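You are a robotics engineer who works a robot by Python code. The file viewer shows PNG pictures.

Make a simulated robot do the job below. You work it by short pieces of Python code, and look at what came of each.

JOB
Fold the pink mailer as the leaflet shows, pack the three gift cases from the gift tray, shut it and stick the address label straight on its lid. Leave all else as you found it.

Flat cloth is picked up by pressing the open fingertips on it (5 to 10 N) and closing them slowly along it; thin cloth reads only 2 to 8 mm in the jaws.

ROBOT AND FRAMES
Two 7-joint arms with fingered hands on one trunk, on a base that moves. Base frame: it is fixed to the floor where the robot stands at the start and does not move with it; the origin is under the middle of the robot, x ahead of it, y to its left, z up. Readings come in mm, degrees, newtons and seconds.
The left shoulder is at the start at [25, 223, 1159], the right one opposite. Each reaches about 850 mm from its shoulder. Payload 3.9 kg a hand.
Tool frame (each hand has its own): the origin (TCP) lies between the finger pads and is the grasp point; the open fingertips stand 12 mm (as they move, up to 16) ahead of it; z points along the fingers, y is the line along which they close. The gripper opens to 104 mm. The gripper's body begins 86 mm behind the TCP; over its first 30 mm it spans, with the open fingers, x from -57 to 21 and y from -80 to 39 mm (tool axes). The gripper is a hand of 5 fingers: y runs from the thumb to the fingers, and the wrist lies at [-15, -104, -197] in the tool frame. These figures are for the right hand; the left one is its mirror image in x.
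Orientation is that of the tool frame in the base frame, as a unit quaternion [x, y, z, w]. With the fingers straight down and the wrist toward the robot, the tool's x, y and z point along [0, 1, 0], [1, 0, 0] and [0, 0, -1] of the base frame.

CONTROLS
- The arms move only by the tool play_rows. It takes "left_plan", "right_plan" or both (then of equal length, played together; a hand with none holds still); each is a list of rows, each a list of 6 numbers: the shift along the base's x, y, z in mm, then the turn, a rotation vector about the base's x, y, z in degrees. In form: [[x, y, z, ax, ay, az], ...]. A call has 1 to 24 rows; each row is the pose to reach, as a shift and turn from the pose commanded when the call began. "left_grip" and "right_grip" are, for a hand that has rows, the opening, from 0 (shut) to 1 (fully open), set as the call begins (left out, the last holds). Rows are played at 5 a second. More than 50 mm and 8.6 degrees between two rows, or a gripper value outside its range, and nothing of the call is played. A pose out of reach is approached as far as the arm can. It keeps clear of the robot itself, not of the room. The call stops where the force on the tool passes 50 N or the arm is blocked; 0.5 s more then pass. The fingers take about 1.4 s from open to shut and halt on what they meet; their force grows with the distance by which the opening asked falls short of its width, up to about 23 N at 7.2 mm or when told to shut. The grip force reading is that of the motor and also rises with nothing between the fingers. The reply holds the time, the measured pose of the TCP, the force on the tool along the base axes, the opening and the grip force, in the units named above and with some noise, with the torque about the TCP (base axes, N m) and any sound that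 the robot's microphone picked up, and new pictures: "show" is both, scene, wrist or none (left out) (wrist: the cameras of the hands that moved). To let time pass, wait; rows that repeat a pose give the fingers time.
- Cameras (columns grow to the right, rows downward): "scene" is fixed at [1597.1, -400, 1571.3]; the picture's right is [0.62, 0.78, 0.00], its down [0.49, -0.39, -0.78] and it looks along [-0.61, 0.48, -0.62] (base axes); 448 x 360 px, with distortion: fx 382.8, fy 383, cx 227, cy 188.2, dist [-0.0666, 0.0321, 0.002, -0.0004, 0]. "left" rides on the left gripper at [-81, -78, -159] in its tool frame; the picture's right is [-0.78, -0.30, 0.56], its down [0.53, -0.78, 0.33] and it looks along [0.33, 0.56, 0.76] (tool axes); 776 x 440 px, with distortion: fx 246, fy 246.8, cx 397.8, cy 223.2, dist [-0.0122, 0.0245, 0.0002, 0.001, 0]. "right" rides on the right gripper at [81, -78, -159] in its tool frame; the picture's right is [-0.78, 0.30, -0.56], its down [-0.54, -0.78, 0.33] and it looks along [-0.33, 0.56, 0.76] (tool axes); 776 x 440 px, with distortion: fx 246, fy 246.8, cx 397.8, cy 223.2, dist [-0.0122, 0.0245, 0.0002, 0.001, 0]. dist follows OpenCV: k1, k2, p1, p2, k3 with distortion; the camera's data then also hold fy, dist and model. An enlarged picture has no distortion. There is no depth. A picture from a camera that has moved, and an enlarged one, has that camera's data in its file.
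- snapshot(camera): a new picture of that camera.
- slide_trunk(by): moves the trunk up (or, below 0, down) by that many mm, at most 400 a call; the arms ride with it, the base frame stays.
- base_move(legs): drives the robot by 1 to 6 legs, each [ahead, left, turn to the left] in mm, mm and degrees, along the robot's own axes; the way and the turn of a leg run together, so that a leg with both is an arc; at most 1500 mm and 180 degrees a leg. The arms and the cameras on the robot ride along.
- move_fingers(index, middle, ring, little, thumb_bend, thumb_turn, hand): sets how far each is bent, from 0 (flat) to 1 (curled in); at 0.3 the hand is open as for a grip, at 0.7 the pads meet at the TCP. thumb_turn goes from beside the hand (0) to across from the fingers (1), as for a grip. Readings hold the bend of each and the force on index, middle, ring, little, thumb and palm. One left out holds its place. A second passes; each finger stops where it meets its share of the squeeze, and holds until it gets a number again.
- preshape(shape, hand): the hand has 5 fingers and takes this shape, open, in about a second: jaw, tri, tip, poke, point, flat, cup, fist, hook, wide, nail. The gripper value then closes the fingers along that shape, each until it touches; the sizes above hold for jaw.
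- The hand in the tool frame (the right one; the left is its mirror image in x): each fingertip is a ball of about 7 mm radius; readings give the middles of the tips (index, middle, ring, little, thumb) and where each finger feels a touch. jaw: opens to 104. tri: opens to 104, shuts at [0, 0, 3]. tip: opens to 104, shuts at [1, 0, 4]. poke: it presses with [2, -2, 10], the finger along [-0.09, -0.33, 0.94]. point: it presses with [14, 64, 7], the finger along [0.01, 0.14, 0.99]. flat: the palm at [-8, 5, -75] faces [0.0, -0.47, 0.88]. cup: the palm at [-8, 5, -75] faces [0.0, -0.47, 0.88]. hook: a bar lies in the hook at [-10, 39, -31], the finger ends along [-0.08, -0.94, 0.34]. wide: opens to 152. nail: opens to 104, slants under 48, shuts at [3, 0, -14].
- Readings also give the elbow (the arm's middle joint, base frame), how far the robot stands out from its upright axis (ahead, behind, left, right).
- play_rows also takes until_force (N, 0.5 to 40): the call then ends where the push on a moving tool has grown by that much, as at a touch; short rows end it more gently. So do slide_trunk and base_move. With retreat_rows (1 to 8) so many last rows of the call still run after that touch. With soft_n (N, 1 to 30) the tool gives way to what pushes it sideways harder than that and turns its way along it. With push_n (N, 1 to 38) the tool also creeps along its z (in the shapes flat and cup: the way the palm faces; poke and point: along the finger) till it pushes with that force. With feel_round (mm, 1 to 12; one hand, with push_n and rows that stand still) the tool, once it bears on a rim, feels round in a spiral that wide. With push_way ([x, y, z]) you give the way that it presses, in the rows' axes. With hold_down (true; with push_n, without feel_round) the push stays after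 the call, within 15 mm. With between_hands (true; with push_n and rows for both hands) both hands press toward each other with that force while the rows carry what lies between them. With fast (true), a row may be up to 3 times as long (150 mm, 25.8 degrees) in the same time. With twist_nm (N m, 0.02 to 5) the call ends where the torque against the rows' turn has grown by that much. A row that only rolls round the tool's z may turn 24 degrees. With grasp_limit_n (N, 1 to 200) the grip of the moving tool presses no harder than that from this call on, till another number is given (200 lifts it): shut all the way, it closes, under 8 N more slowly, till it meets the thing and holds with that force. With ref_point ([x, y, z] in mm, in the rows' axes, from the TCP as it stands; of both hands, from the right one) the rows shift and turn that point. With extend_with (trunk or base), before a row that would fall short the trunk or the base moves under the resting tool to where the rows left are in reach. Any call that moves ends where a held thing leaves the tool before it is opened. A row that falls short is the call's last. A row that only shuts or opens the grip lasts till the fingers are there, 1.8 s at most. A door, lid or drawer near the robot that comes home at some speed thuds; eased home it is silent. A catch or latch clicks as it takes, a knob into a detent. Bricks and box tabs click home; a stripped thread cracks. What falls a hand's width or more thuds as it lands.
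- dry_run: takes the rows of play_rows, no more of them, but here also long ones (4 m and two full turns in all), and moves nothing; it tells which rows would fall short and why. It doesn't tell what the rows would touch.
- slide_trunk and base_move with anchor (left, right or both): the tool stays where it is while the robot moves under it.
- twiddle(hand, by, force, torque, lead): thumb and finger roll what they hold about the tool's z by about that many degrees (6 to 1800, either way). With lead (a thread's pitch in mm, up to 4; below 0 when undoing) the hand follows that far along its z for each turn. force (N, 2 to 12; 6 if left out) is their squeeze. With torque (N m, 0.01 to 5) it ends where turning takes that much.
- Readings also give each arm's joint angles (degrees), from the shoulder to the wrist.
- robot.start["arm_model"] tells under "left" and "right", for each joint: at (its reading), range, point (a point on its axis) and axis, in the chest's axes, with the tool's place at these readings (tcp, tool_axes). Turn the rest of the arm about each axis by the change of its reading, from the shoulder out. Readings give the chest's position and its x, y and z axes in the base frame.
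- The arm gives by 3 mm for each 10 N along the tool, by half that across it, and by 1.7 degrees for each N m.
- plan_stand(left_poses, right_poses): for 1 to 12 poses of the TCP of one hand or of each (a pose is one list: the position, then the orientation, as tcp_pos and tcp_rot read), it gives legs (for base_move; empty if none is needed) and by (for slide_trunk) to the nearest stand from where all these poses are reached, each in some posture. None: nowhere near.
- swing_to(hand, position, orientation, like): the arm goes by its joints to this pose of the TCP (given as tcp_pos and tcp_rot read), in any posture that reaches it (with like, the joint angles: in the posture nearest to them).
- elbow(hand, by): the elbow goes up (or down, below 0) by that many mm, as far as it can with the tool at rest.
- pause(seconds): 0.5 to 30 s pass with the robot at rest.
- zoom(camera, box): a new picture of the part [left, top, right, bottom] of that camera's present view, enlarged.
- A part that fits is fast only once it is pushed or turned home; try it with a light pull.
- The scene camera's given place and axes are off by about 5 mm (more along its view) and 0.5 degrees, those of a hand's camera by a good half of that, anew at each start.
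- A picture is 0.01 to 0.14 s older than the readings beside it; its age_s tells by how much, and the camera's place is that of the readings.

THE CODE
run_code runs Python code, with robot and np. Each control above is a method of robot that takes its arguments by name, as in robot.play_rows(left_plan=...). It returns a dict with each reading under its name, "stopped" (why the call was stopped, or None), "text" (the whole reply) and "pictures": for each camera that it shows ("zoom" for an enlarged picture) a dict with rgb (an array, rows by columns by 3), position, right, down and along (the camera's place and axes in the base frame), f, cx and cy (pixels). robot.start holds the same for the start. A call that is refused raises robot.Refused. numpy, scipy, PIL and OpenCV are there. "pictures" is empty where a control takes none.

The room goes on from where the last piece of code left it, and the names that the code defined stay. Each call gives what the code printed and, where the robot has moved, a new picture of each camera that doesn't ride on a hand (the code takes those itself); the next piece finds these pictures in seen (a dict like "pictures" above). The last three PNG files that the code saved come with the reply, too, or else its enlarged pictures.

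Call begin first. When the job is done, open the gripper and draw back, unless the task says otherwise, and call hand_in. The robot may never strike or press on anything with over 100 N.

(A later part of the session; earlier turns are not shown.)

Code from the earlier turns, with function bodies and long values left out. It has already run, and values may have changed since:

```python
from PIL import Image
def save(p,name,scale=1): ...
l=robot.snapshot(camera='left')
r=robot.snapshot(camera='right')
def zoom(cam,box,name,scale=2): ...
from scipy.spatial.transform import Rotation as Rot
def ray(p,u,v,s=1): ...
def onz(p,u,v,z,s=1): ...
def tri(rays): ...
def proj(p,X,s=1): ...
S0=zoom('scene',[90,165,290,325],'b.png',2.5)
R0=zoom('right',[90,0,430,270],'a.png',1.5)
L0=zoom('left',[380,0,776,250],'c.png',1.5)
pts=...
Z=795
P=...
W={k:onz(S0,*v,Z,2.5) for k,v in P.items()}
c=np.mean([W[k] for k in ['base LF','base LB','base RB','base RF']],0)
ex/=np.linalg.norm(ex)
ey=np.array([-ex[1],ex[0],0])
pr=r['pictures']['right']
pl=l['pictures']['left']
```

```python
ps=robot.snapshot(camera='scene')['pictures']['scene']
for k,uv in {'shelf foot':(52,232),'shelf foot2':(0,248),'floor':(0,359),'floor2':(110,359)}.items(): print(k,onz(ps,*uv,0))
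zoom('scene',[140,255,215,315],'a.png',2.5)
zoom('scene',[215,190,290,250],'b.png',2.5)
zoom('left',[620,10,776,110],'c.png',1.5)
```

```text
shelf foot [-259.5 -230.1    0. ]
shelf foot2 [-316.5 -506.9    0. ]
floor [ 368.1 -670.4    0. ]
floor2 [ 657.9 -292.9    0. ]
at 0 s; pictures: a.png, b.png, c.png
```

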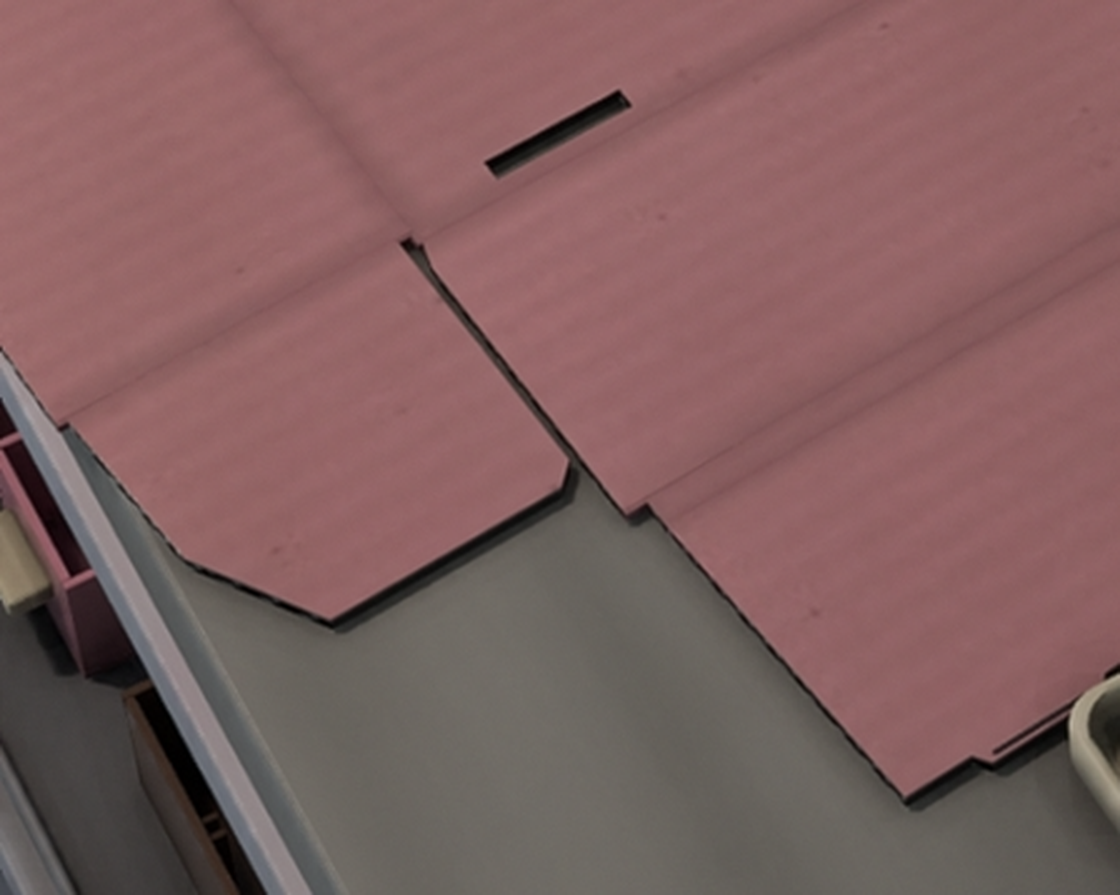

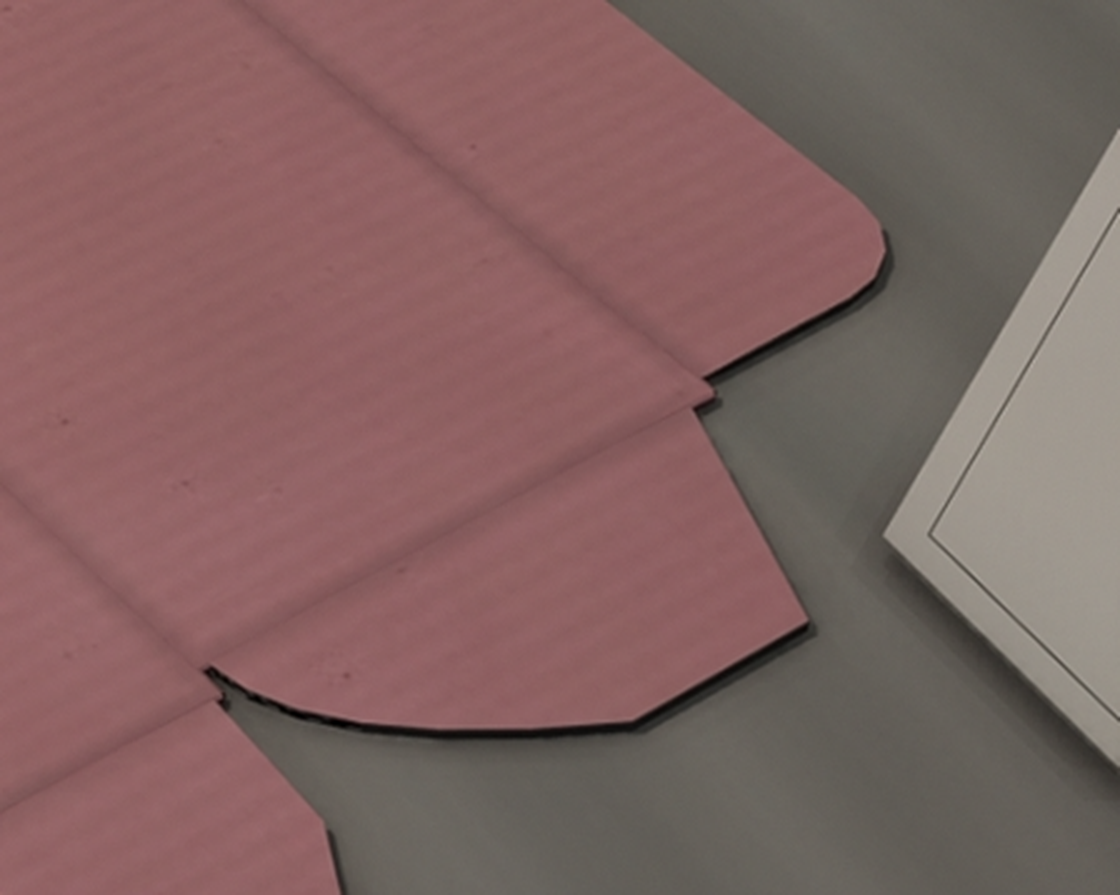

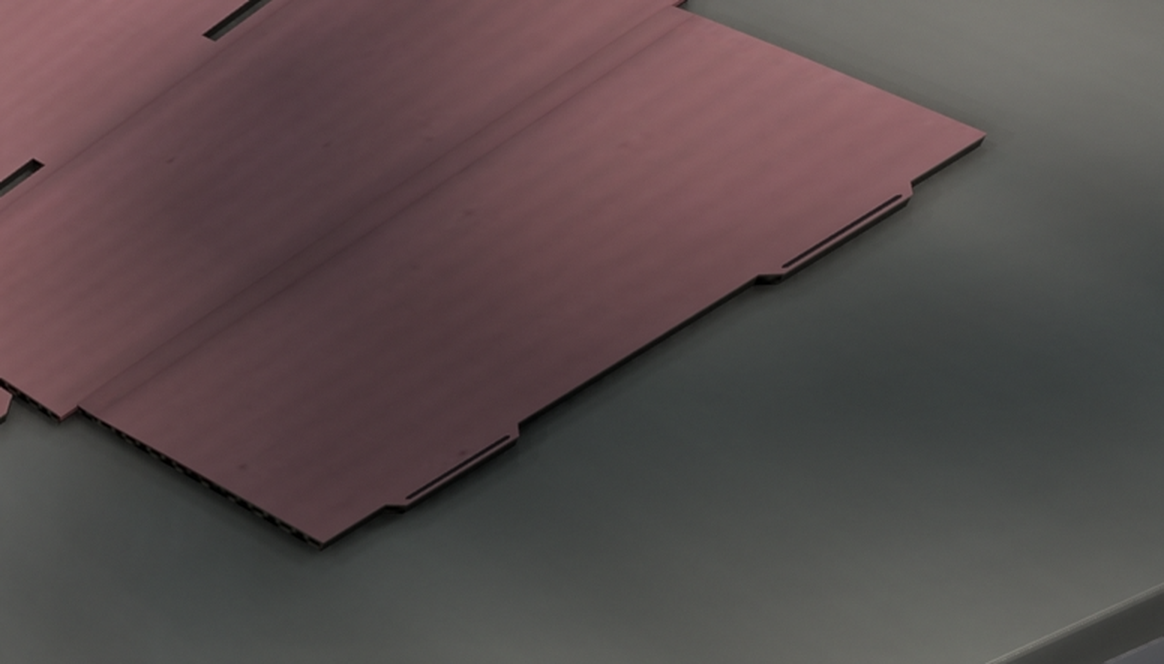

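```python
import time
from scipy.spatial.transform import Slerp
A=np.array
last=robot.start
def upd(res):
    global last
    if 'left_tcp_pos' in res or 'right_tcp_pos' in res:
        d=dict(last); d.update(res); last=d
    return res
def pose(h): return A(last[h+'_tcp_pos'],float),Rot.from_quat(last[h+'_tcp_rot'])
def tips(h):
    p,R=pose(h); return p+R.apply(A(last[h+'_fingertips'],float))
def interp(p0,R0,p1,R1,step=40,astep=8,n=None):
    if n is None: n=int(max(1,np.ceil(np.linalg.norm(p1-p0)/step),np.ceil(np.degrees((R1*R0.inv()).magnitude())/astep)))
    rv=(R1*R0.inv()).as_rotvec()
    return [(p0+(p1-p0)*t,Rot.from_rotvec(rv*t)*R0) for t in np.arange(1,n+1)/n]
def rows(base,ps):
    p0,R0=base
    return [[float(x) for x in list(p-p0)+list(np.degrees((R*R0.inv()).as_rotvec()))] for p,R in ps]
def brief(res=None,hs=('left','right')):
    res=res or last
    s='t=%.0f stopped=%s'%(last['time_s'],res.get('stopped'))
    for h in hs:
        s+='\n %s p=%s F=%s open=%s ff=%s'%(h,last[h+'_tcp_pos'],last[h+'_contact_force'],last[h+'_opening'],last[h+'_finger forces'])
    for k in res:
        if 'sound' in k or 'heard' in k: s+='\n %s: %s'%(k,res[k])
    print(s)
def play(left=None,right=None,**kw):
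    n=max(len(left or []),len(right or []))
    pl={h:list(x)+[x[-1]]*(n-len(x)) for h,x in (('left',left),('right',right)) if x}
    base={h:pose(h) for h in pl}
    i=0
    while i<n:
        a={h+'_plan':rows(base[h],pl[h][i:i+24]) for h in pl}
        res=upd(robot.play_rows(**a,**kw))
        if res['stopped']: break
        base={h:pl[h][min(i+23,n-1)] for h in pl}; i+=24
        kw={k:v for k,v in kw.items() if not k.endswith('_grip')}
    return res
def go(h,p=None,R=None,step=40,astep=8,**kw):
    p0,R0=pose(h)
    p=p0 if p is None else A(p,float); R=R0 if R is None else R
    return play(**{h:interp(p0,R0,p,R,step,astep)},**kw)
def snap(cam,name=None,scale=1.5):
    p=robot.snapshot(camera=cam)['pictures'][cam]
    if name: save(p,name,scale)
    return p
def rz(a): return Rot.from_euler('z',a,degrees=True)
p,R=pose('right')
res=go('right',[450,-300,1100],rz(-60)*R); print(res['text'])
pr=snap('right','a.png')
```

```text
time_s: 2.9
left_tcp_pos: [494.1, 348.1, 1058.1]
left_tcp_rot: [0.707, 0.707, -0.001, 0.0]
left_contact_force: [-0.3, 0.8, -0.4]
left_moment: [-0.01, 0.0, -0.02]
left_opening: 103.6
left_finger_force: 0.1
left_shape: jaw
left_bend: [0.3, 0.3, 0.3, 0.3, 0.3, 0.97]
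left_finger forces: [0.0, 0.0, 0.0, 0.0, 0.0, 0.0]
left_fingertips: [[-5.5, 57.5, 3.2], [11.8, 59.0, 4.5], [28.5, 59.9, -0.3], [43.0, 57.1, -19.1], [-0.1, -60.2, 2.6]]
left_joint angles: [52.8, 43.5, -8.5, 108.2, 47.7, -109.7, 19.7]
left_elbow: [221.5, 444.7, 1020.3]
right_tcp_pos: [447.5, -300.2, 1102.6]
right_tcp_rot: [0.966, 0.26, 0.001, -0.002]
right_contact_force: [-0.1, 1.0, 0.6]
right_moment: [0.02, 0.01, 0.0]
right_opening: 103.7
right_finger_force: 0.1
right_shape: jaw
right_bend: [0.3, 0.3, 0.3, 0.3, 0.3, 0.97]
right_finger forces: [0.0, 0.0, 0.0, 0.1, 0.1, 0.0]
right_fingertips: [[5.5, 58.0, 2.9], [-10.8, 58.9, 4.0], [-28.3, 58.5, -0.5], [-43.5, 57.2, -18.8], [-0.2, -58.0, 2.0]]
right_joint angles: [117.7, 52.2, -93.7, 112.3, -104.5, 115.4, -69.4]
right_elbow: [222.5, -469.4, 1250.0]
right joints allow a turn about the tool's z of: [260.0, -90.0]
trunk travel left (down, up): [-275.0, 117.0]
robot x, y, heading: [-0.4, -0.7, 0.1]
stands out: [571.0, 382.0, 523.0, 536.0]
chest position: [-12.5, 0.2, 1159.8]
chest axes: [[0.9986, 0.0, -0.0528], [0.0, 1.0, -0.0002], [0.0528, 0.0002, 0.9986]]
at 3 s; pictures: scene, a.png
```

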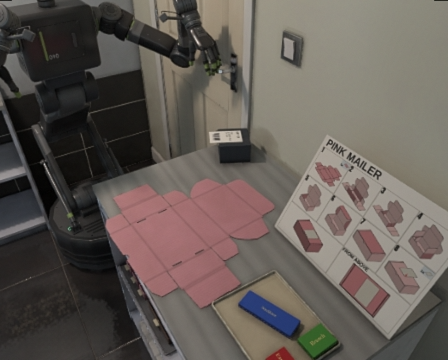

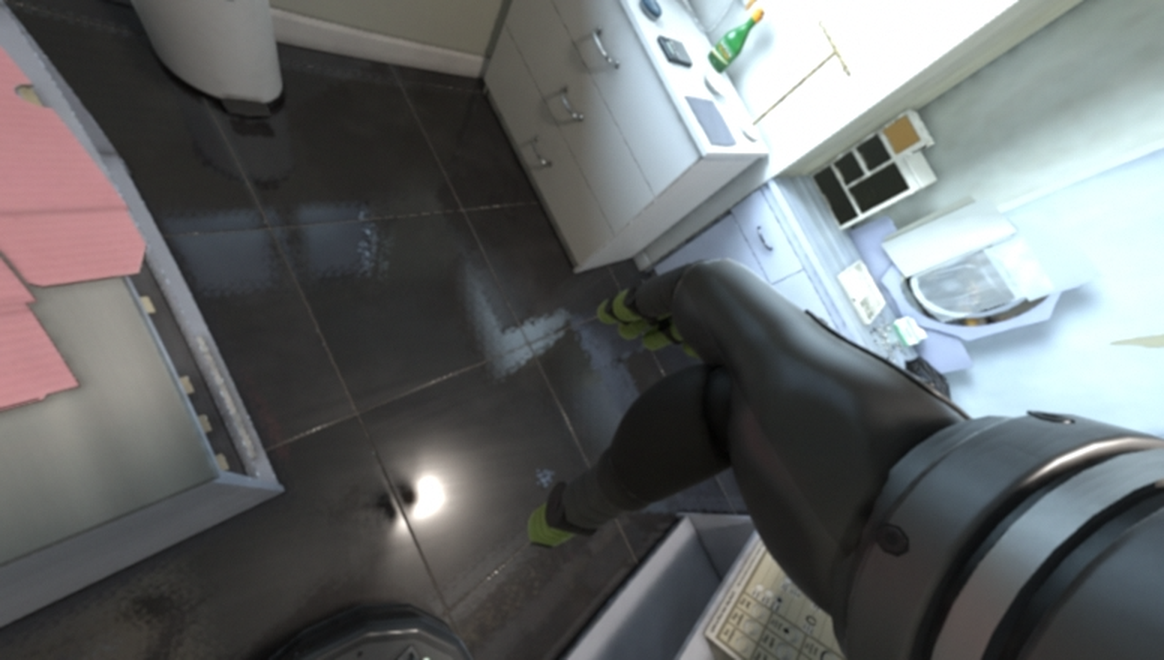

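```python
Rdown0=Rot.from_quat([0.7071068,0.7071068,0,0])
res=go('right',[520,-230,1080],Rdown0)
res=upd(robot.base_move(legs=[[170,-150,0],[60,-500,0]])); print(res['stopped'],last['robot x, y, heading'])
```

```text
None [232.5, -653.9, 0.4]
at 9 s; pictures: scene
```

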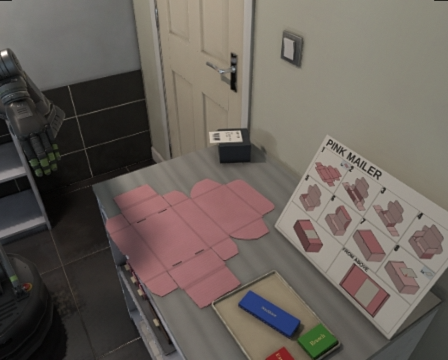

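```python
res=upd(robot.base_move(legs=[[600,10,0],[0,0,86]])); print(res['text'])
pl=snap('left','a.png'); pr=snap('right','b.png')
```

```text
time_s: 16.6
left_tcp_pos: [518.8, -123.9, 1057.3]
left_tcp_rot: [0.034, 0.999, -0.001, 0.001]
left_contact_force: [-0.2, 1.5, 0.6]
left_moment: [-0.01, -0.03, 0.02]
left_opening: 103.6
left_finger_force: 0.0
left_shape: jaw
left_bend: [0.3, 0.3, 0.3, 0.3, 0.3, 0.97]
left_finger forces: [0.0, 0.1, 0.0, 0.1, 0.0, 0.1]
left_fingertips: [[-5.5, 57.5, 3.2], [11.8, 59.0, 4.5], [28.5, 59.9, -0.3], [43.0, 57.1, -19.1], [-0.1, -60.2, 2.6]]
left_joint angles: [53.0, 43.5, -8.5, 108.3, 47.8, -109.8, 19.8]
left_elbow: [399.5, -390.5, 1019.0]
right_tcp_pos: [1096.7, -136.4, 1077.9]
right_tcp_rot: [0.033, 0.999, 0.001, 0.001]
right_contact_force: [0.2, -0.1, 0.5]
right_moment: [0.0, 0.02, 0.02]
right_opening: 103.7
right_finger_force: 0.0
right_shape: jaw
right_bend: [0.3, 0.3, 0.3, 0.3, 0.3, 0.97]
right_finger forces: [0.0, 0.0, 0.1, 0.0, 0.0, 0.0]
right_fingertips: [[5.5, 58.0, 2.9], [-10.8, 58.9, 4.0], [-28.3, 58.5, -0.5], [-43.5, 57.2, -18.8], [-0.2, -58.0, 2.0]]
right_joint angles: [115.7, 53.4, -97.1, 106.6, -104.2, 74.8, -124.4]
right_elbow: [1321.5, -453.3, 1235.8]
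trunk travel left (down, up): [-272.0, 119.0]
robot x, y, heading: [834.9, -643.4, 86.2]
stands out: [598.0, 382.0, 523.0, 544.0]
chest position: [831.4, -655.1, 1157.3]
chest axes: [[0.068, 0.9962, -0.0537], [-0.9977, 0.0681, -0.0004], [0.0032, 0.0536, 0.9986]]
at 17 s; pictures: scene, a.png, b.png
```

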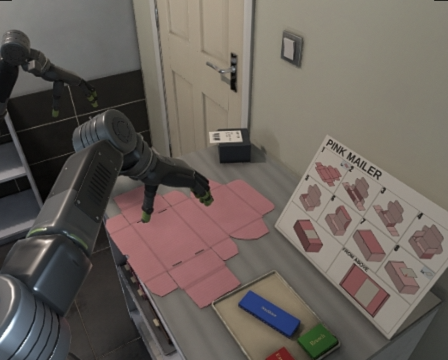

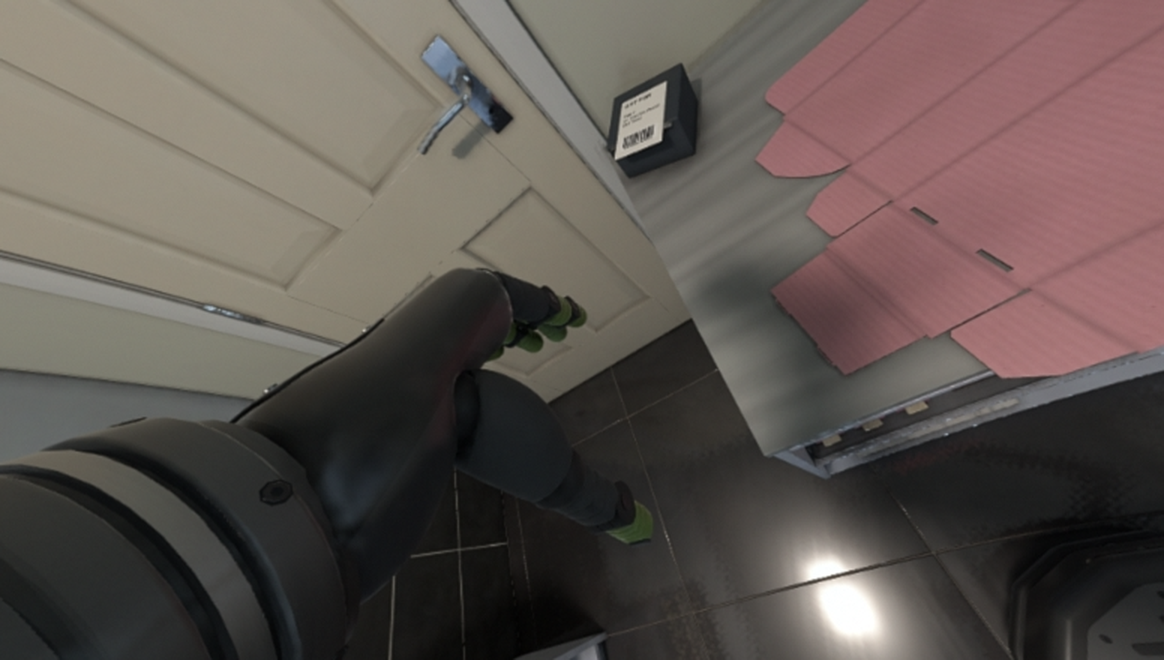

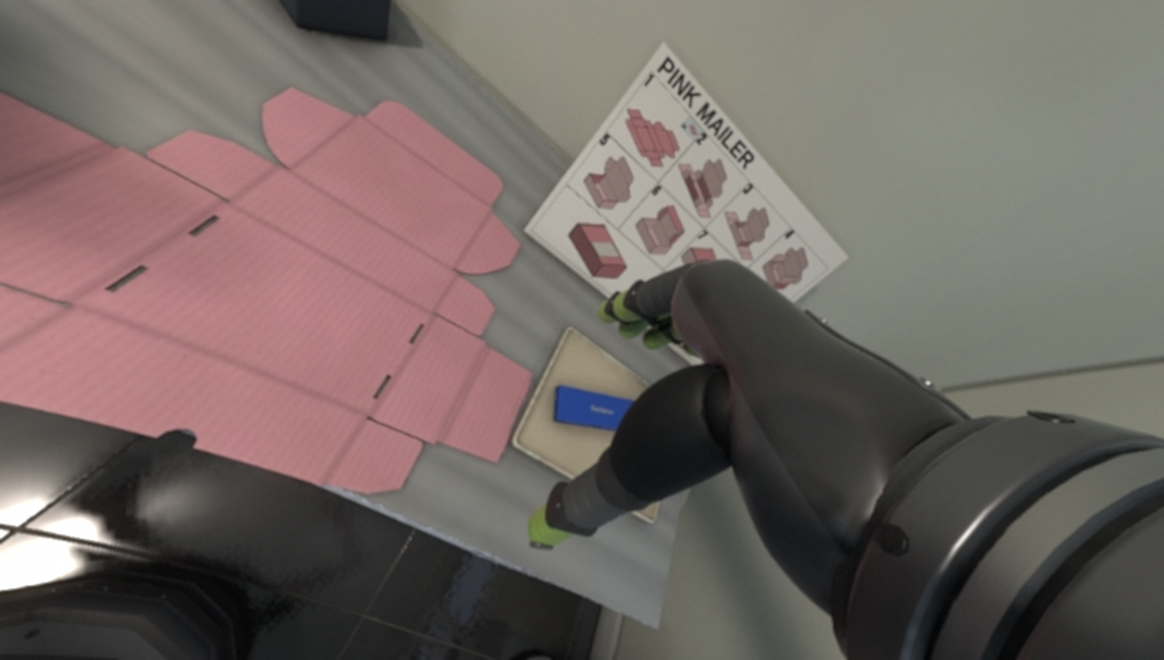

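```python
def grip(h,g,**kw):
    return upd(robot.play_rows(**{h+'_plan':[[0]*6]*2,h+'_grip':g},**kw))
def shape(h,s): return upd(robot.preshape(shape=s,hand=h))
ims=[]
def zimg(cam,box): return robot.zoom(camera=cam,box=box)['pictures']['zoom']
def montage(ps,name,cols=2,scale=1.3):
    ims=[Image.fromarray(np.asarray(p['rgb']).astype(np.uint8)) for p in ps]
    ims=[i.resize((int(i.width*scale),int(i.height*scale)),Image.LANCZOS) for i in ims]
    w=max(i.width for i in ims);hh=max(i.height for i in ims)
    M=Image.new('RGB',(w*cols,hh*((len(ims)+cols-1)//cols)))
    for k,i in enumerate(ims): M.paste(i,((k%cols)*w,(k//cols)*hh))
    M.save(name)
shape('right','nail')
out=[];out2=[]
for g in (1,0.45,0.25,0.0):
    grip('right',g); print(g,last['right_opening'],last['right_bend'],last['right_fingertips'])
    out.append(zimg('scene',[130,150,225,230])); out2.append(zimg('right',[330,170,520,380]))
montage(out,'a.png',2,1.5); montage(out2,'b.png',2,1)
```

```text
1 97.6 [0.31, 0.93, 0.95, 0.96, 0.3, 0.97] [[0.5, 57.2, 2.1], [-9.6, -4.6, -46.9], [-25.1, -6.7, -54.7], [-37.4, -7.3, -60.8], [-0.6, -60.4, 2.3]]
0.45 46.2 [0.61, 0.93, 0.95, 0.96, 0.39, 1.0] [[1.5, 29.7, -14.1], [-9.6, -4.6, -46.9], [-25.1, -6.7, -54.7], [-35.8, -8.1, -61.9], [0.9, -29.8, -13.1]]
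0.25 25.5 [0.71, 0.93, 0.95, 0.96, 0.5, 1.0] [[1.8, 19.3, -14.2], [-9.6, -4.6, -46.9], [-25.1, -6.7, -54.7], [-35.8, -8.1, -61.9], [2.2, -21.6, -14.9]]
0.0 0.0 [0.77, 0.94, 0.96, 0.97, 0.5, 1.0] [[5.8, 2.7, -13.2], [-8.8, -4.0, -47.5], [-24.8, -7.0, -56.1], [-37.5, -7.4, -63.5], [3.5, -6.0, -14.9]]
at 25 s; pictures: scene, a.png, b.png
```

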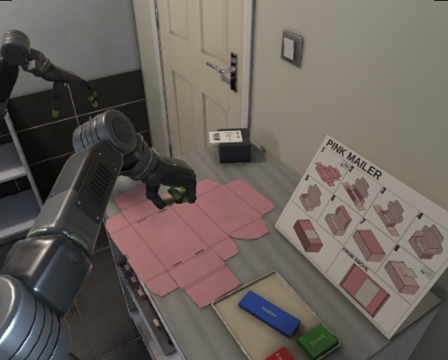

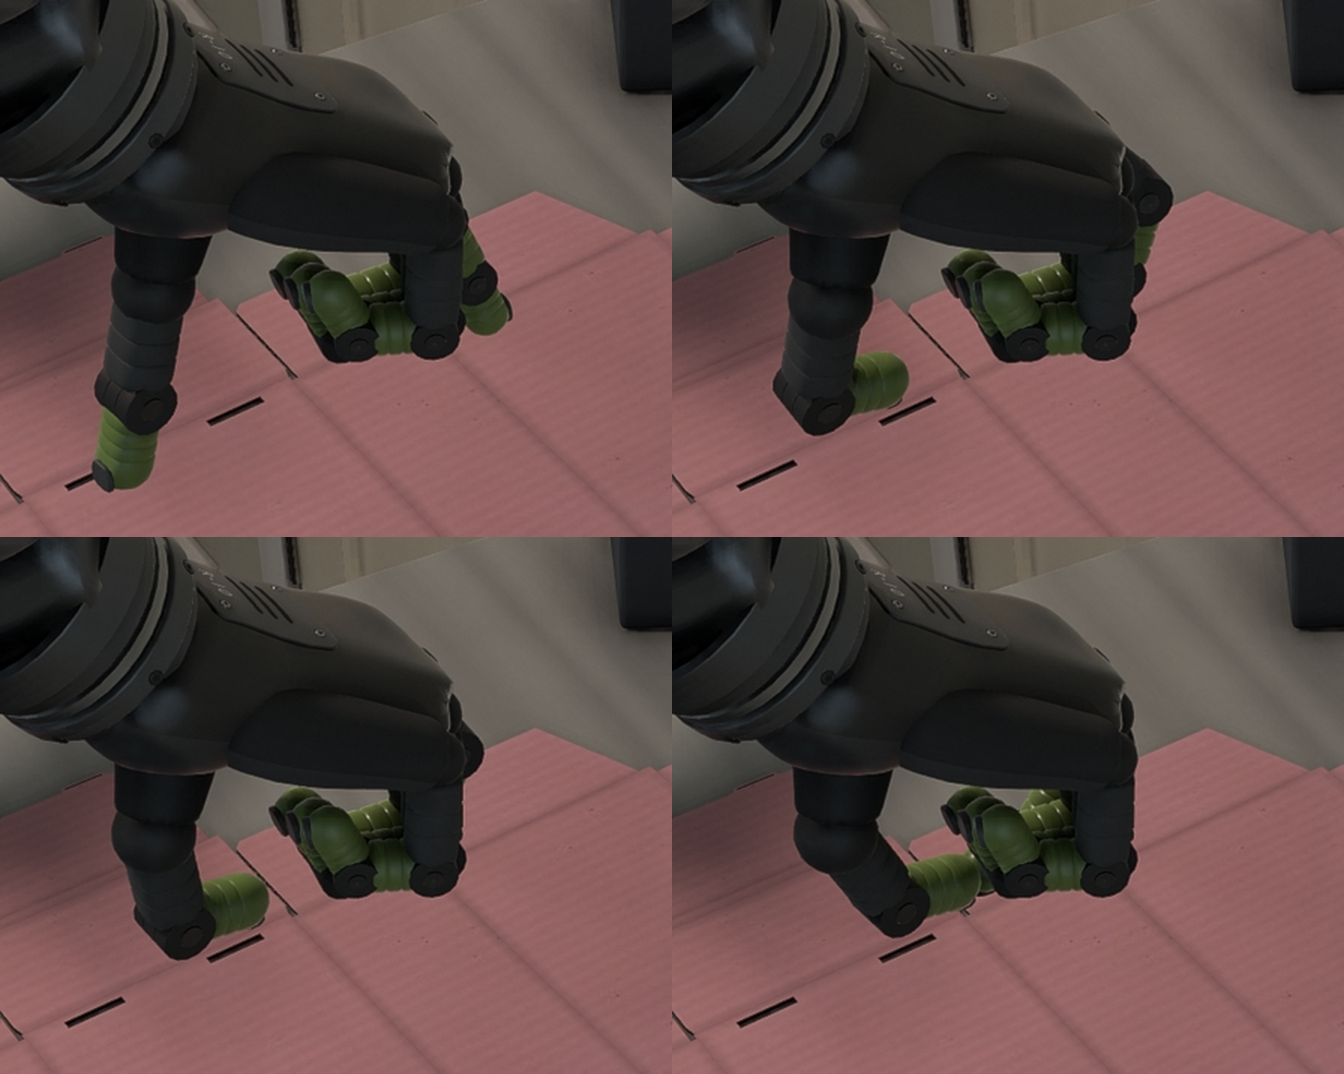

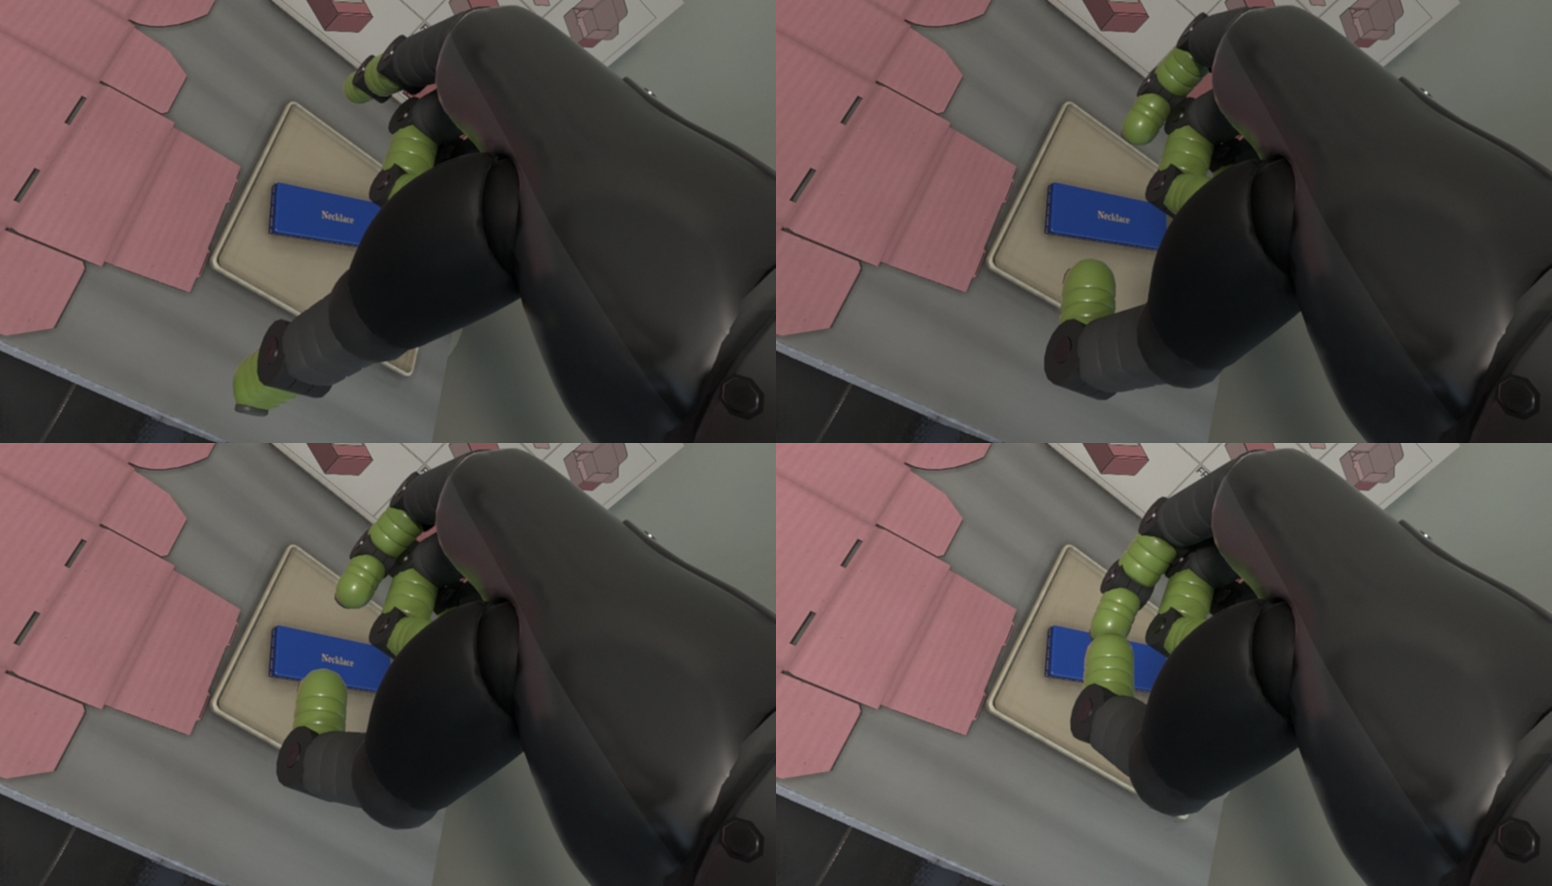

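```python
out=[];SH={}
for s in ('point','poke','flat','hook','tip','tri','wide','jaw'):
    shape('right',s); SH[s]=A(last['right_fingertips']); print(s,last['right_opening'],last['right_bend'],last['right_fingertips'])
    out.append(zimg('scene',[130,140,240,230]))
montage(out,'a.png',3,1.1)
def fingers(h,**kw): return upd(robot.move_fingers(hand=h,**kw))
FT={}
for b in (0,0.15,0.3,0.45,0.6,0.7,0.85,1.0):
    fingers('right',index=b,middle=b,ring=b,little=b,thumb_bend=0,thumb_turn=0); FT[b]=A(last['right_fingertips']); print(b,last['right_fingertips'])
fingers('right',index=0,middle=0,ring=0,little=0)
for tt in (1,0.5):
  for b in (0,0.3,0.5,0.7,1.0):
    fingers('right',thumb_bend=b,thumb_turn=tt); print(tt,b,last['right_fingertips'][4])
shape('right','jaw');
```

```text
point 0.0 [0.28, 0.96, 0.96, 0.97, 1.0, 0.58] [[14.2, 63.7, -1.1], [-10.4, -7.8, -51.8], [-24.9, -10.1, -56.0], [-36.8, -9.4, -63.5], [18.5, 32.4, -27.3]]
poke 0.0 [0.69, 0.9, 0.93, 0.92, 1.0, 0.93] [[1.9, 3.4, 3.4], [-8.7, -3.3, -41.7], [-25.5, -7.3, -52.3], [-38.8, -8.8, -54.6], [10.8, 0.7, -38.9]]
flat 0.0 [0.0, 0.03, 0.05, 0.15, 0.35, 0.23] [[9.4, 96.7, -23.5], [-10.4, 103.9, -16.2], [-32.0, 92.2, -18.2], [-55.7, 66.7, -28.6], [41.4, 54.9, -45.7]]
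hook 40.1 [0.58, 0.5, 0.52, 0.6, 0.73, 0.11] [[7.9, 34.2, -16.3], [-9.1, 39.1, -9.0], [-28.0, 36.8, -12.6], [-48.5, 26.8, -28.4], [49.0, 50.5, -42.5]]
tip 92.9 [0.33, 0.91, 0.93, 0.92, 0.32, 0.92] [[0.3, 55.7, 2.8], [-9.5, -3.0, -44.3], [-25.1, -7.3, -53.6], [-38.1, -6.6, -57.3], [7.5, -53.9, 2.9]]
tri 94.1 [0.31, 0.35, 0.95, 0.96, 0.34, 0.97] [[8.3, 57.5, 2.4], [-9.2, 51.7, 4.1], [-25.3, -7.4, -54.5], [-36.2, -8.4, -61.9], [-0.2, -59.4, 1.7]]
wide 149.2 [0.15, 0.18, 0.16, 0.12, 0.0, 1.0] [[5.8, 82.1, -12.9], [-10.6, 80.2, -10.0], [-28.0, 78.7, -14.1], [-46.0, 70.1, -29.4], [2.4, -83.2, -14.1]]
jaw 97.5 [0.3, 0.28, 0.27, 0.3, 0.25, 1.0] [[5.5, 59.9, 0.9], [-11.3, 63.2, 2.5], [-27.8, 65.1, -2.4], [-43.5, 57.2, -20.1], [1.4, -60.3, 0.8]]
0 [[10.4, 80.3, -9.1], [-10.7, 97.2, -13.1], [-31.9, 98.1, -23.5], [-50.5, 68.0, -27.2], [37.1, -77.7, -11.3]]
0.15 [[8.4, 78.1, -8.4], [-11.1, 85.5, -3.0], [-30.0, 80.5, -8.6], [-48.2, 67.2, -26.9], [80.4, -69.6, -37.1]]
0.3 [[6.1, 58.8, 3.0], [-10.7, 59.1, 3.6], [-27.1, 60.1, 0.4], [-42.9, 56.8, -19.9], [102.1, -54.6, -67.2]]
0.45 [[6.4, 44.9, 5.0], [-10.7, 39.6, 4.6], [-28.1, 40.2, -0.1], [-42.7, 41.6, -12.8], [106.2, -45.5, -89.2]]
0.6 [[6.5, 20.4, 4.0], [-11.7, 21.8, 3.8], [-26.4, 21.1, -0.5], [-41.6, 36.8, -10.8], [106.2, -45.5, -89.2]]
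0.7 [[5.6, 7.1, 4.1], [-11.4, 6.9, 4.5], [-27.2, 7.7, 0.4], [-41.9, 24.6, -9.2], [106.2, -45.5, -89.2]]
0.85 [[4.6, -9.1, -6.7], [-9.6, -12.1, -15.6], [-24.0, -13.9, -19.1], [-41.4, 13.8, -8.9], [106.2, -45.5, -89.2]]
1.0 [[2.9, -18.3, -24.3], [-9.8, -19.3, -42.1], [-23.3, -23.2, -45.2], [-37.3, -4.2, -13.9], [106.2, -46.5, -89.8]]
1 0 [85.7, -66.6, -43.1]
1 0.3 [26.0, -60.6, -0.9]
1 0.5 [-2.0, -49.7, 3.7]
1 0.7 [-2.5, -19.9, 5.1]
1 1.0 [3.7, 14.9, -3.7]
0.5 0 [72.9, -64.0, -25.7]
0.5 0.3 [70.7, -55.5, -20.8]
0.5 0.5 [70.3, -45.3, -16.4]
0.5 0.7 [64.3, -20.8, -11.3]
0.5 1.0 [38.9, 31.7, -29.9]
at 60 s; pictures: scene, a.png
```

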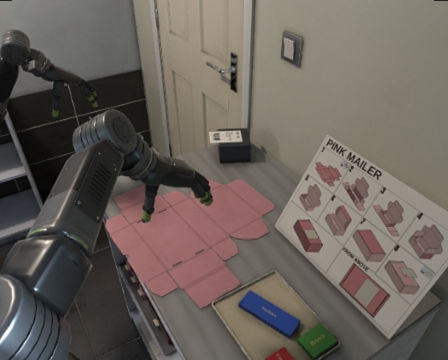

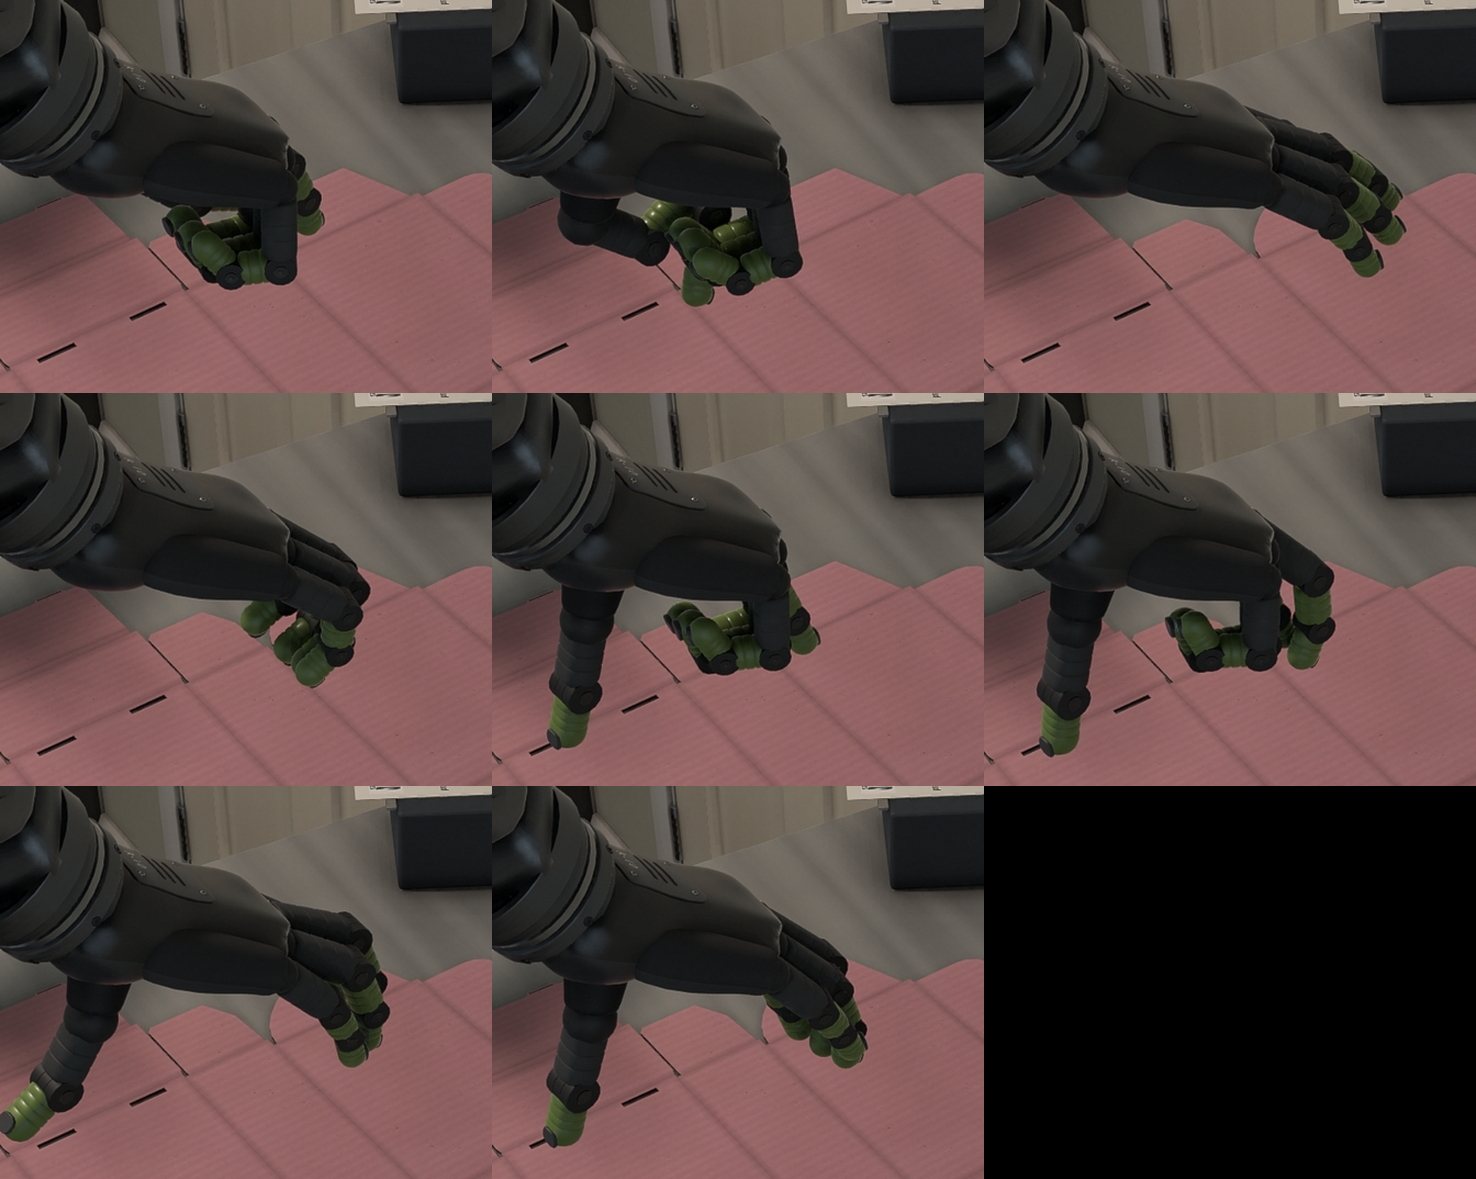

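```python
from scipy.optimize import least_squares
AM=robot.start['arm_model']
def rodr(a,t):
    K=A([[0,-a[2],a[1]],[a[2],0,-a[0]],[-a[1],a[0],0]]); return np.eye(3)+np.sin(t)*K+(1-np.cos(t))*K@K
def fk(h,q,chest=None):
    m=AM[h]; cp,ca=chest or (A(last['chest position'],float),A(last['chest axes'],float).T)
    R=ca.copy(); t=cp.copy(); P=[]
    for i in range(7):
        a=A(m['axis'][i]); a=a/np.linalg.norm(a); pt=A(m['point'][i])
        P.append(R@pt+t)
        Ri=rodr(a,np.radians(q[i]-m['at'][i]))
        t=t+R@(pt-Ri@pt); R=R@Ri
    return R@A(m['tcp'])+t, R@A(m['tool_axes']).T, A(P)
for h in ('left','right'):
    p,R,P=fk(h,last[h+'_joint angles']); print(p,pose(h)[0],np.degrees((Rot.from_matrix(R)*pose(h)[1].inv()).magnitude()),P[3],P[5])
def ik(h,p,R,q0=None,chest=None,w=0.02):
    rg=A(AM[h]['range']); q0=A(last[h+'_joint angles'] if q0 is None else q0,float)
    Rm=R.as_matrix()
    def f(q):
        pp,RR,_=fk(h,q,chest)
        return np.r_[pp-p,np.degrees(Rot.from_matrix(RR@Rm.T).as_rotvec())*3,(q-q0)*w]
    s=least_squares(f,np.clip(q0,rg[:,0]+3.1,rg[:,1]-3.1),bounds=(rg[:,0]+3,rg[:,1]-3),max_nfev=60)
    return s.x,float(np.linalg.norm(s.fun[:6]))
# orientation: yaw = direction of tool y in base (deg), pitch>0 lifts the fingers forward, roll about the horizontal heading
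def ori(yaw,pitch=0,roll=0):
    return rz(yaw)*Rot.from_euler('x',roll,degrees=True)*Rot.from_euler('y',-pitch,degrees=True)*Rdown0
print(ori(90,30).as_matrix())
print(robot.dry_run(right_plan=[[-100,0,-200,0,0,60]])['text'])
```

```text
[ 520.6 -126.5 1058.5] [ 519.2 -124.  1056.3] 0.17756735611921146 [ 403.2 -390.8 1017.1] [ 498.3 -229.9 1255.7]
[1099.2 -138.8 1079.3] [1098.1 -135.5 1078.1] 0.16450649070421705 [1321.6 -454.5 1234.6] [1106.7 -244.9 1276.1]
[[-1.   0.   0. ]
 [ 0.   0.9  0.5]
 [-0.   0.5 -0.9]]
right hand would fall short: row 1 (row 1: joint 7 at its end (1 is at the shoulder); short by 50.0 mm and 14.0 degrees; another posture of the arm reaches the last pose; with extend_with the robot looks for a place from which the rows are in reach)
right fingertips at the last pose, as now bent (base frame): [[946.0, -109.0, 876.0], [955.0, -94.0, 875.0], [964.0, -80.0, 879.0], [976.0, -70.0, 897.0], [1046.0, -170.0, 876.0]]
at 60 s; pictures: scene
```

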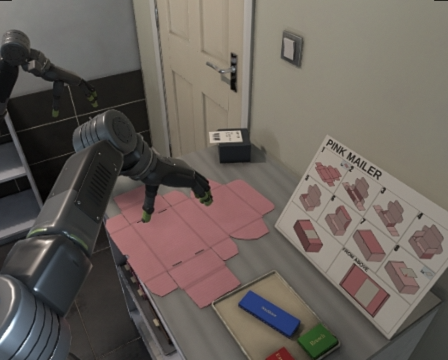

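```python
t0=time.time()
cp=A(last['chest position']);ca=A(last['chest axes']).T
def margin(h,q):
    rg=A(AM[h]['range']); return np.min(np.minimum(q-rg[:,0],rg[:,1]-q))
for dy,dz in ((0,0),(0,110),(90,110)):
    ch=(cp+[35,dy,dz],ca)
    print('dy,dz',dy,dz)
    for pitch in (-20,0,40):
        s=''
        for yaw in (-60,-30,0,45,90,135,180):
            q,e=ik('left',A([800,-57,830.]),ori(yaw,pitch),q0=[50,50,-30,80,30,-60,20],chest=ch)
            s+=' |%d: e%.0f %s'%(yaw,e,np.round(q[4:]).astype(int))
        print(pitch,s)
print(time.time()-t0)
```

```text
dy,dz 0 0
-20  |-60: e0 [  59 -103 -119] |-30: e0 [ 59 -97 -89] |0: e0 [ 58 -91 -58] |45: e0 [ 48 -86  -9] |90: e0 [ 33 -92  37] |135: e0 [  22 -104   80] |180: e0 [  30 -112  126]
0  |-60: e21 [  79 -103 -136] |-30: e0 [  59 -100 -107] |0: e0 [ 70 -86 -66] |45: e0 [ 52 -67  -6] |90: e0 [ 16 -84  45] |135: e0 [  -4 -106   80] |180: e0 [  40 -112  132]
40  |-60: e94 [ 115 -112 -132] |-30: e46 [ 112 -102 -118] |0: e0 [ 85 -92 -96] |45: e0 [36 -2 22] |90: e0 [-36 -54  63] |135: e0 [ -39 -105   92] |180: e36 [  51 -112  130]
dy,dz 0 110
-20  |-60: e3 [  45  -85 -135] |-30: e0 [  49  -83 -103] |0: e0 [ 52 -78 -69] |45: e0 [ 44 -72 -16] |90: e0 [ 28 -77  35] |135: e0 [ 16 -88  79] |180: e0 [  7 -98 117]
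0  |-60: e39 [  80  -90 -140] |-30: e17 [  70  -83 -118] |0: e0 [ 64 -76 -82] |45: e0 [ 50 -54 -14] |90: e0 [  9 -68  45] |135: e0 [ -8 -90  86] |180: e3 [  7 -90 124]
40  |-60: e117 [ 101 -101 -140] |-30: e73 [ 102  -91 -126] |0: e20 [ 110  -81 -120] |45: e0 [22 13 29] |90: e0 [-52 -48  90] |135: e0 [-37 -94 110] |180: e61 [  14 -103  132]
dy,dz 90 110
-20  |-60: e0 [  64  -94 -106] |-30: e0 [ 62 -87 -78] |0: e0 [ 58 -80 -48] |45: e0 [ 44 -77   1] |90: e0 [ 25 -87  45] |135: e0 [  10 -101   83] |180: e0 [  10 -112  125]
0  |-60: e0 [  63 -105 -126] |-30: e0 [ 72 -92 -94] |0: e0 [ 71 -73 -62] |45: e0 [ 42 -55   3] |90: e0 [  4 -77  52] |135: e0 [ -13 -102   87] |180: e0 [  39 -112  148]
40  |-60: e66 [ 103 -110 -140] |-30: e25 [ 110 -101 -128] |0: e0 [  89  -88 -101] |45: e0 [24  5 16] |90: e0 [-55 -58  91] |135: e0 [ -45 -107  105] |180: e29 [  61 -112  146]
19.024214029312134
at 60 s; pictures: none, as the robot has not moved
```

```python
res=upd(robot.slide_trunk(by=80)); print(res['stopped'])
res=upd(robot.base_move(legs=[[78,-30,0]])); print(res['stopped'],last['robot x, y, heading'],last['chest position'])
def swing(h,p,R,like=None):
    kw={} if like is None else {'like':[float(x) for x in like]}
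    return upd(robot.swing_to(hand=h,position=[float(x) for x in p],orientation=[float(x) for x in R.as_quat()],**kw))
res=swing('right',[1130,-100,1100],ori(130),like=[55,55,-30,95,45,-85,0]); print(res['stopped'],last['right_joint angles'])
res=go('left',[650,-80,1080],ori(50)); print(res['text'])
pl=snap('left','a.png'); pr=snap('right','b.png')
```

```text
None
None [864.8, -569.0, 86.0] [865.2, -592.6, 1238.6]
None [60.0, 50.5, -36.0, 104.3, 78.3, -85.3, -2.8]
time_s: 71.1
left_tcp_pos: [649.2, -78.6, 1081.4]
left_tcp_rot: [0.342, 0.94, 0.0, -0.003]
left_contact_force: [-1.2, 0.8, -0.4]
left_moment: [0.0, -0.03, -0.04]
left_opening: 103.7
left_finger_force: 0.0
left_shape: jaw
left_bend: [0.3, 0.3, 0.3, 0.3, 0.3, 0.97]
left_finger forces: [0.0, 0.0, 0.0, 0.1, 0.0, 0.0]
left_fingertips: [[-5.5, 57.5, 3.2], [11.8, 59.0, 4.5], [28.5, 59.9, -0.3], [43.0, 57.1, -19.1], [-0.1, -60.2, 2.6]]
left_joint angles: [46.1, 43.0, -17.5, 109.5, 65.3, -95.8, 0.1]
left_elbow: [439.3, -335.3, 1077.2]
right_tcp_pos: [1130.8, -100.3, 1099.7]
right_tcp_rot: [-0.344, 0.939, -0.001, 0.002]
right_contact_force: [0.1, 0.3, 0.7]
right_moment: [0.0, 0.04, 0.0]
right_opening: 99.8
right_finger_force: 0.0
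right_shape: jaw
right_bend: [0.31, 0.3, 0.3, 0.3, 0.18, 0.98]
right_finger forces: [0.1, 0.0, 0.0, 0.1, 0.1, 0.0]
right_fingertips: [[5.8, 57.1, 3.1], [-10.9, 58.9, 4.0], [-28.1, 60.4, 1.0], [-43.2, 56.9, -19.0], [0.2, -60.2, 1.2]]
right_joint angles: [60.0, 50.5, -36.0, 104.3, 78.3, -85.3, -2.9]
right_elbow: [1349.4, -393.0, 1142.4]
left joints allow a turn about the tool's z of: [170.0, -180.0]
trunk travel left (down, up): [-352.0, 39.0]
robot x, y, heading: [864.8, -569.2, 86.0]
stands out: [564.0, 333.0, 521.0, 549.0]
chest position: [865.4, -592.5, 1237.5]
chest axes: [[0.0672, 0.9977, -0.0082], [-0.9977, 0.0672, 0.0001], [0.0006, 0.0082, 1.0]]
at 71 s; pictures: scene, a.png, b.png
```

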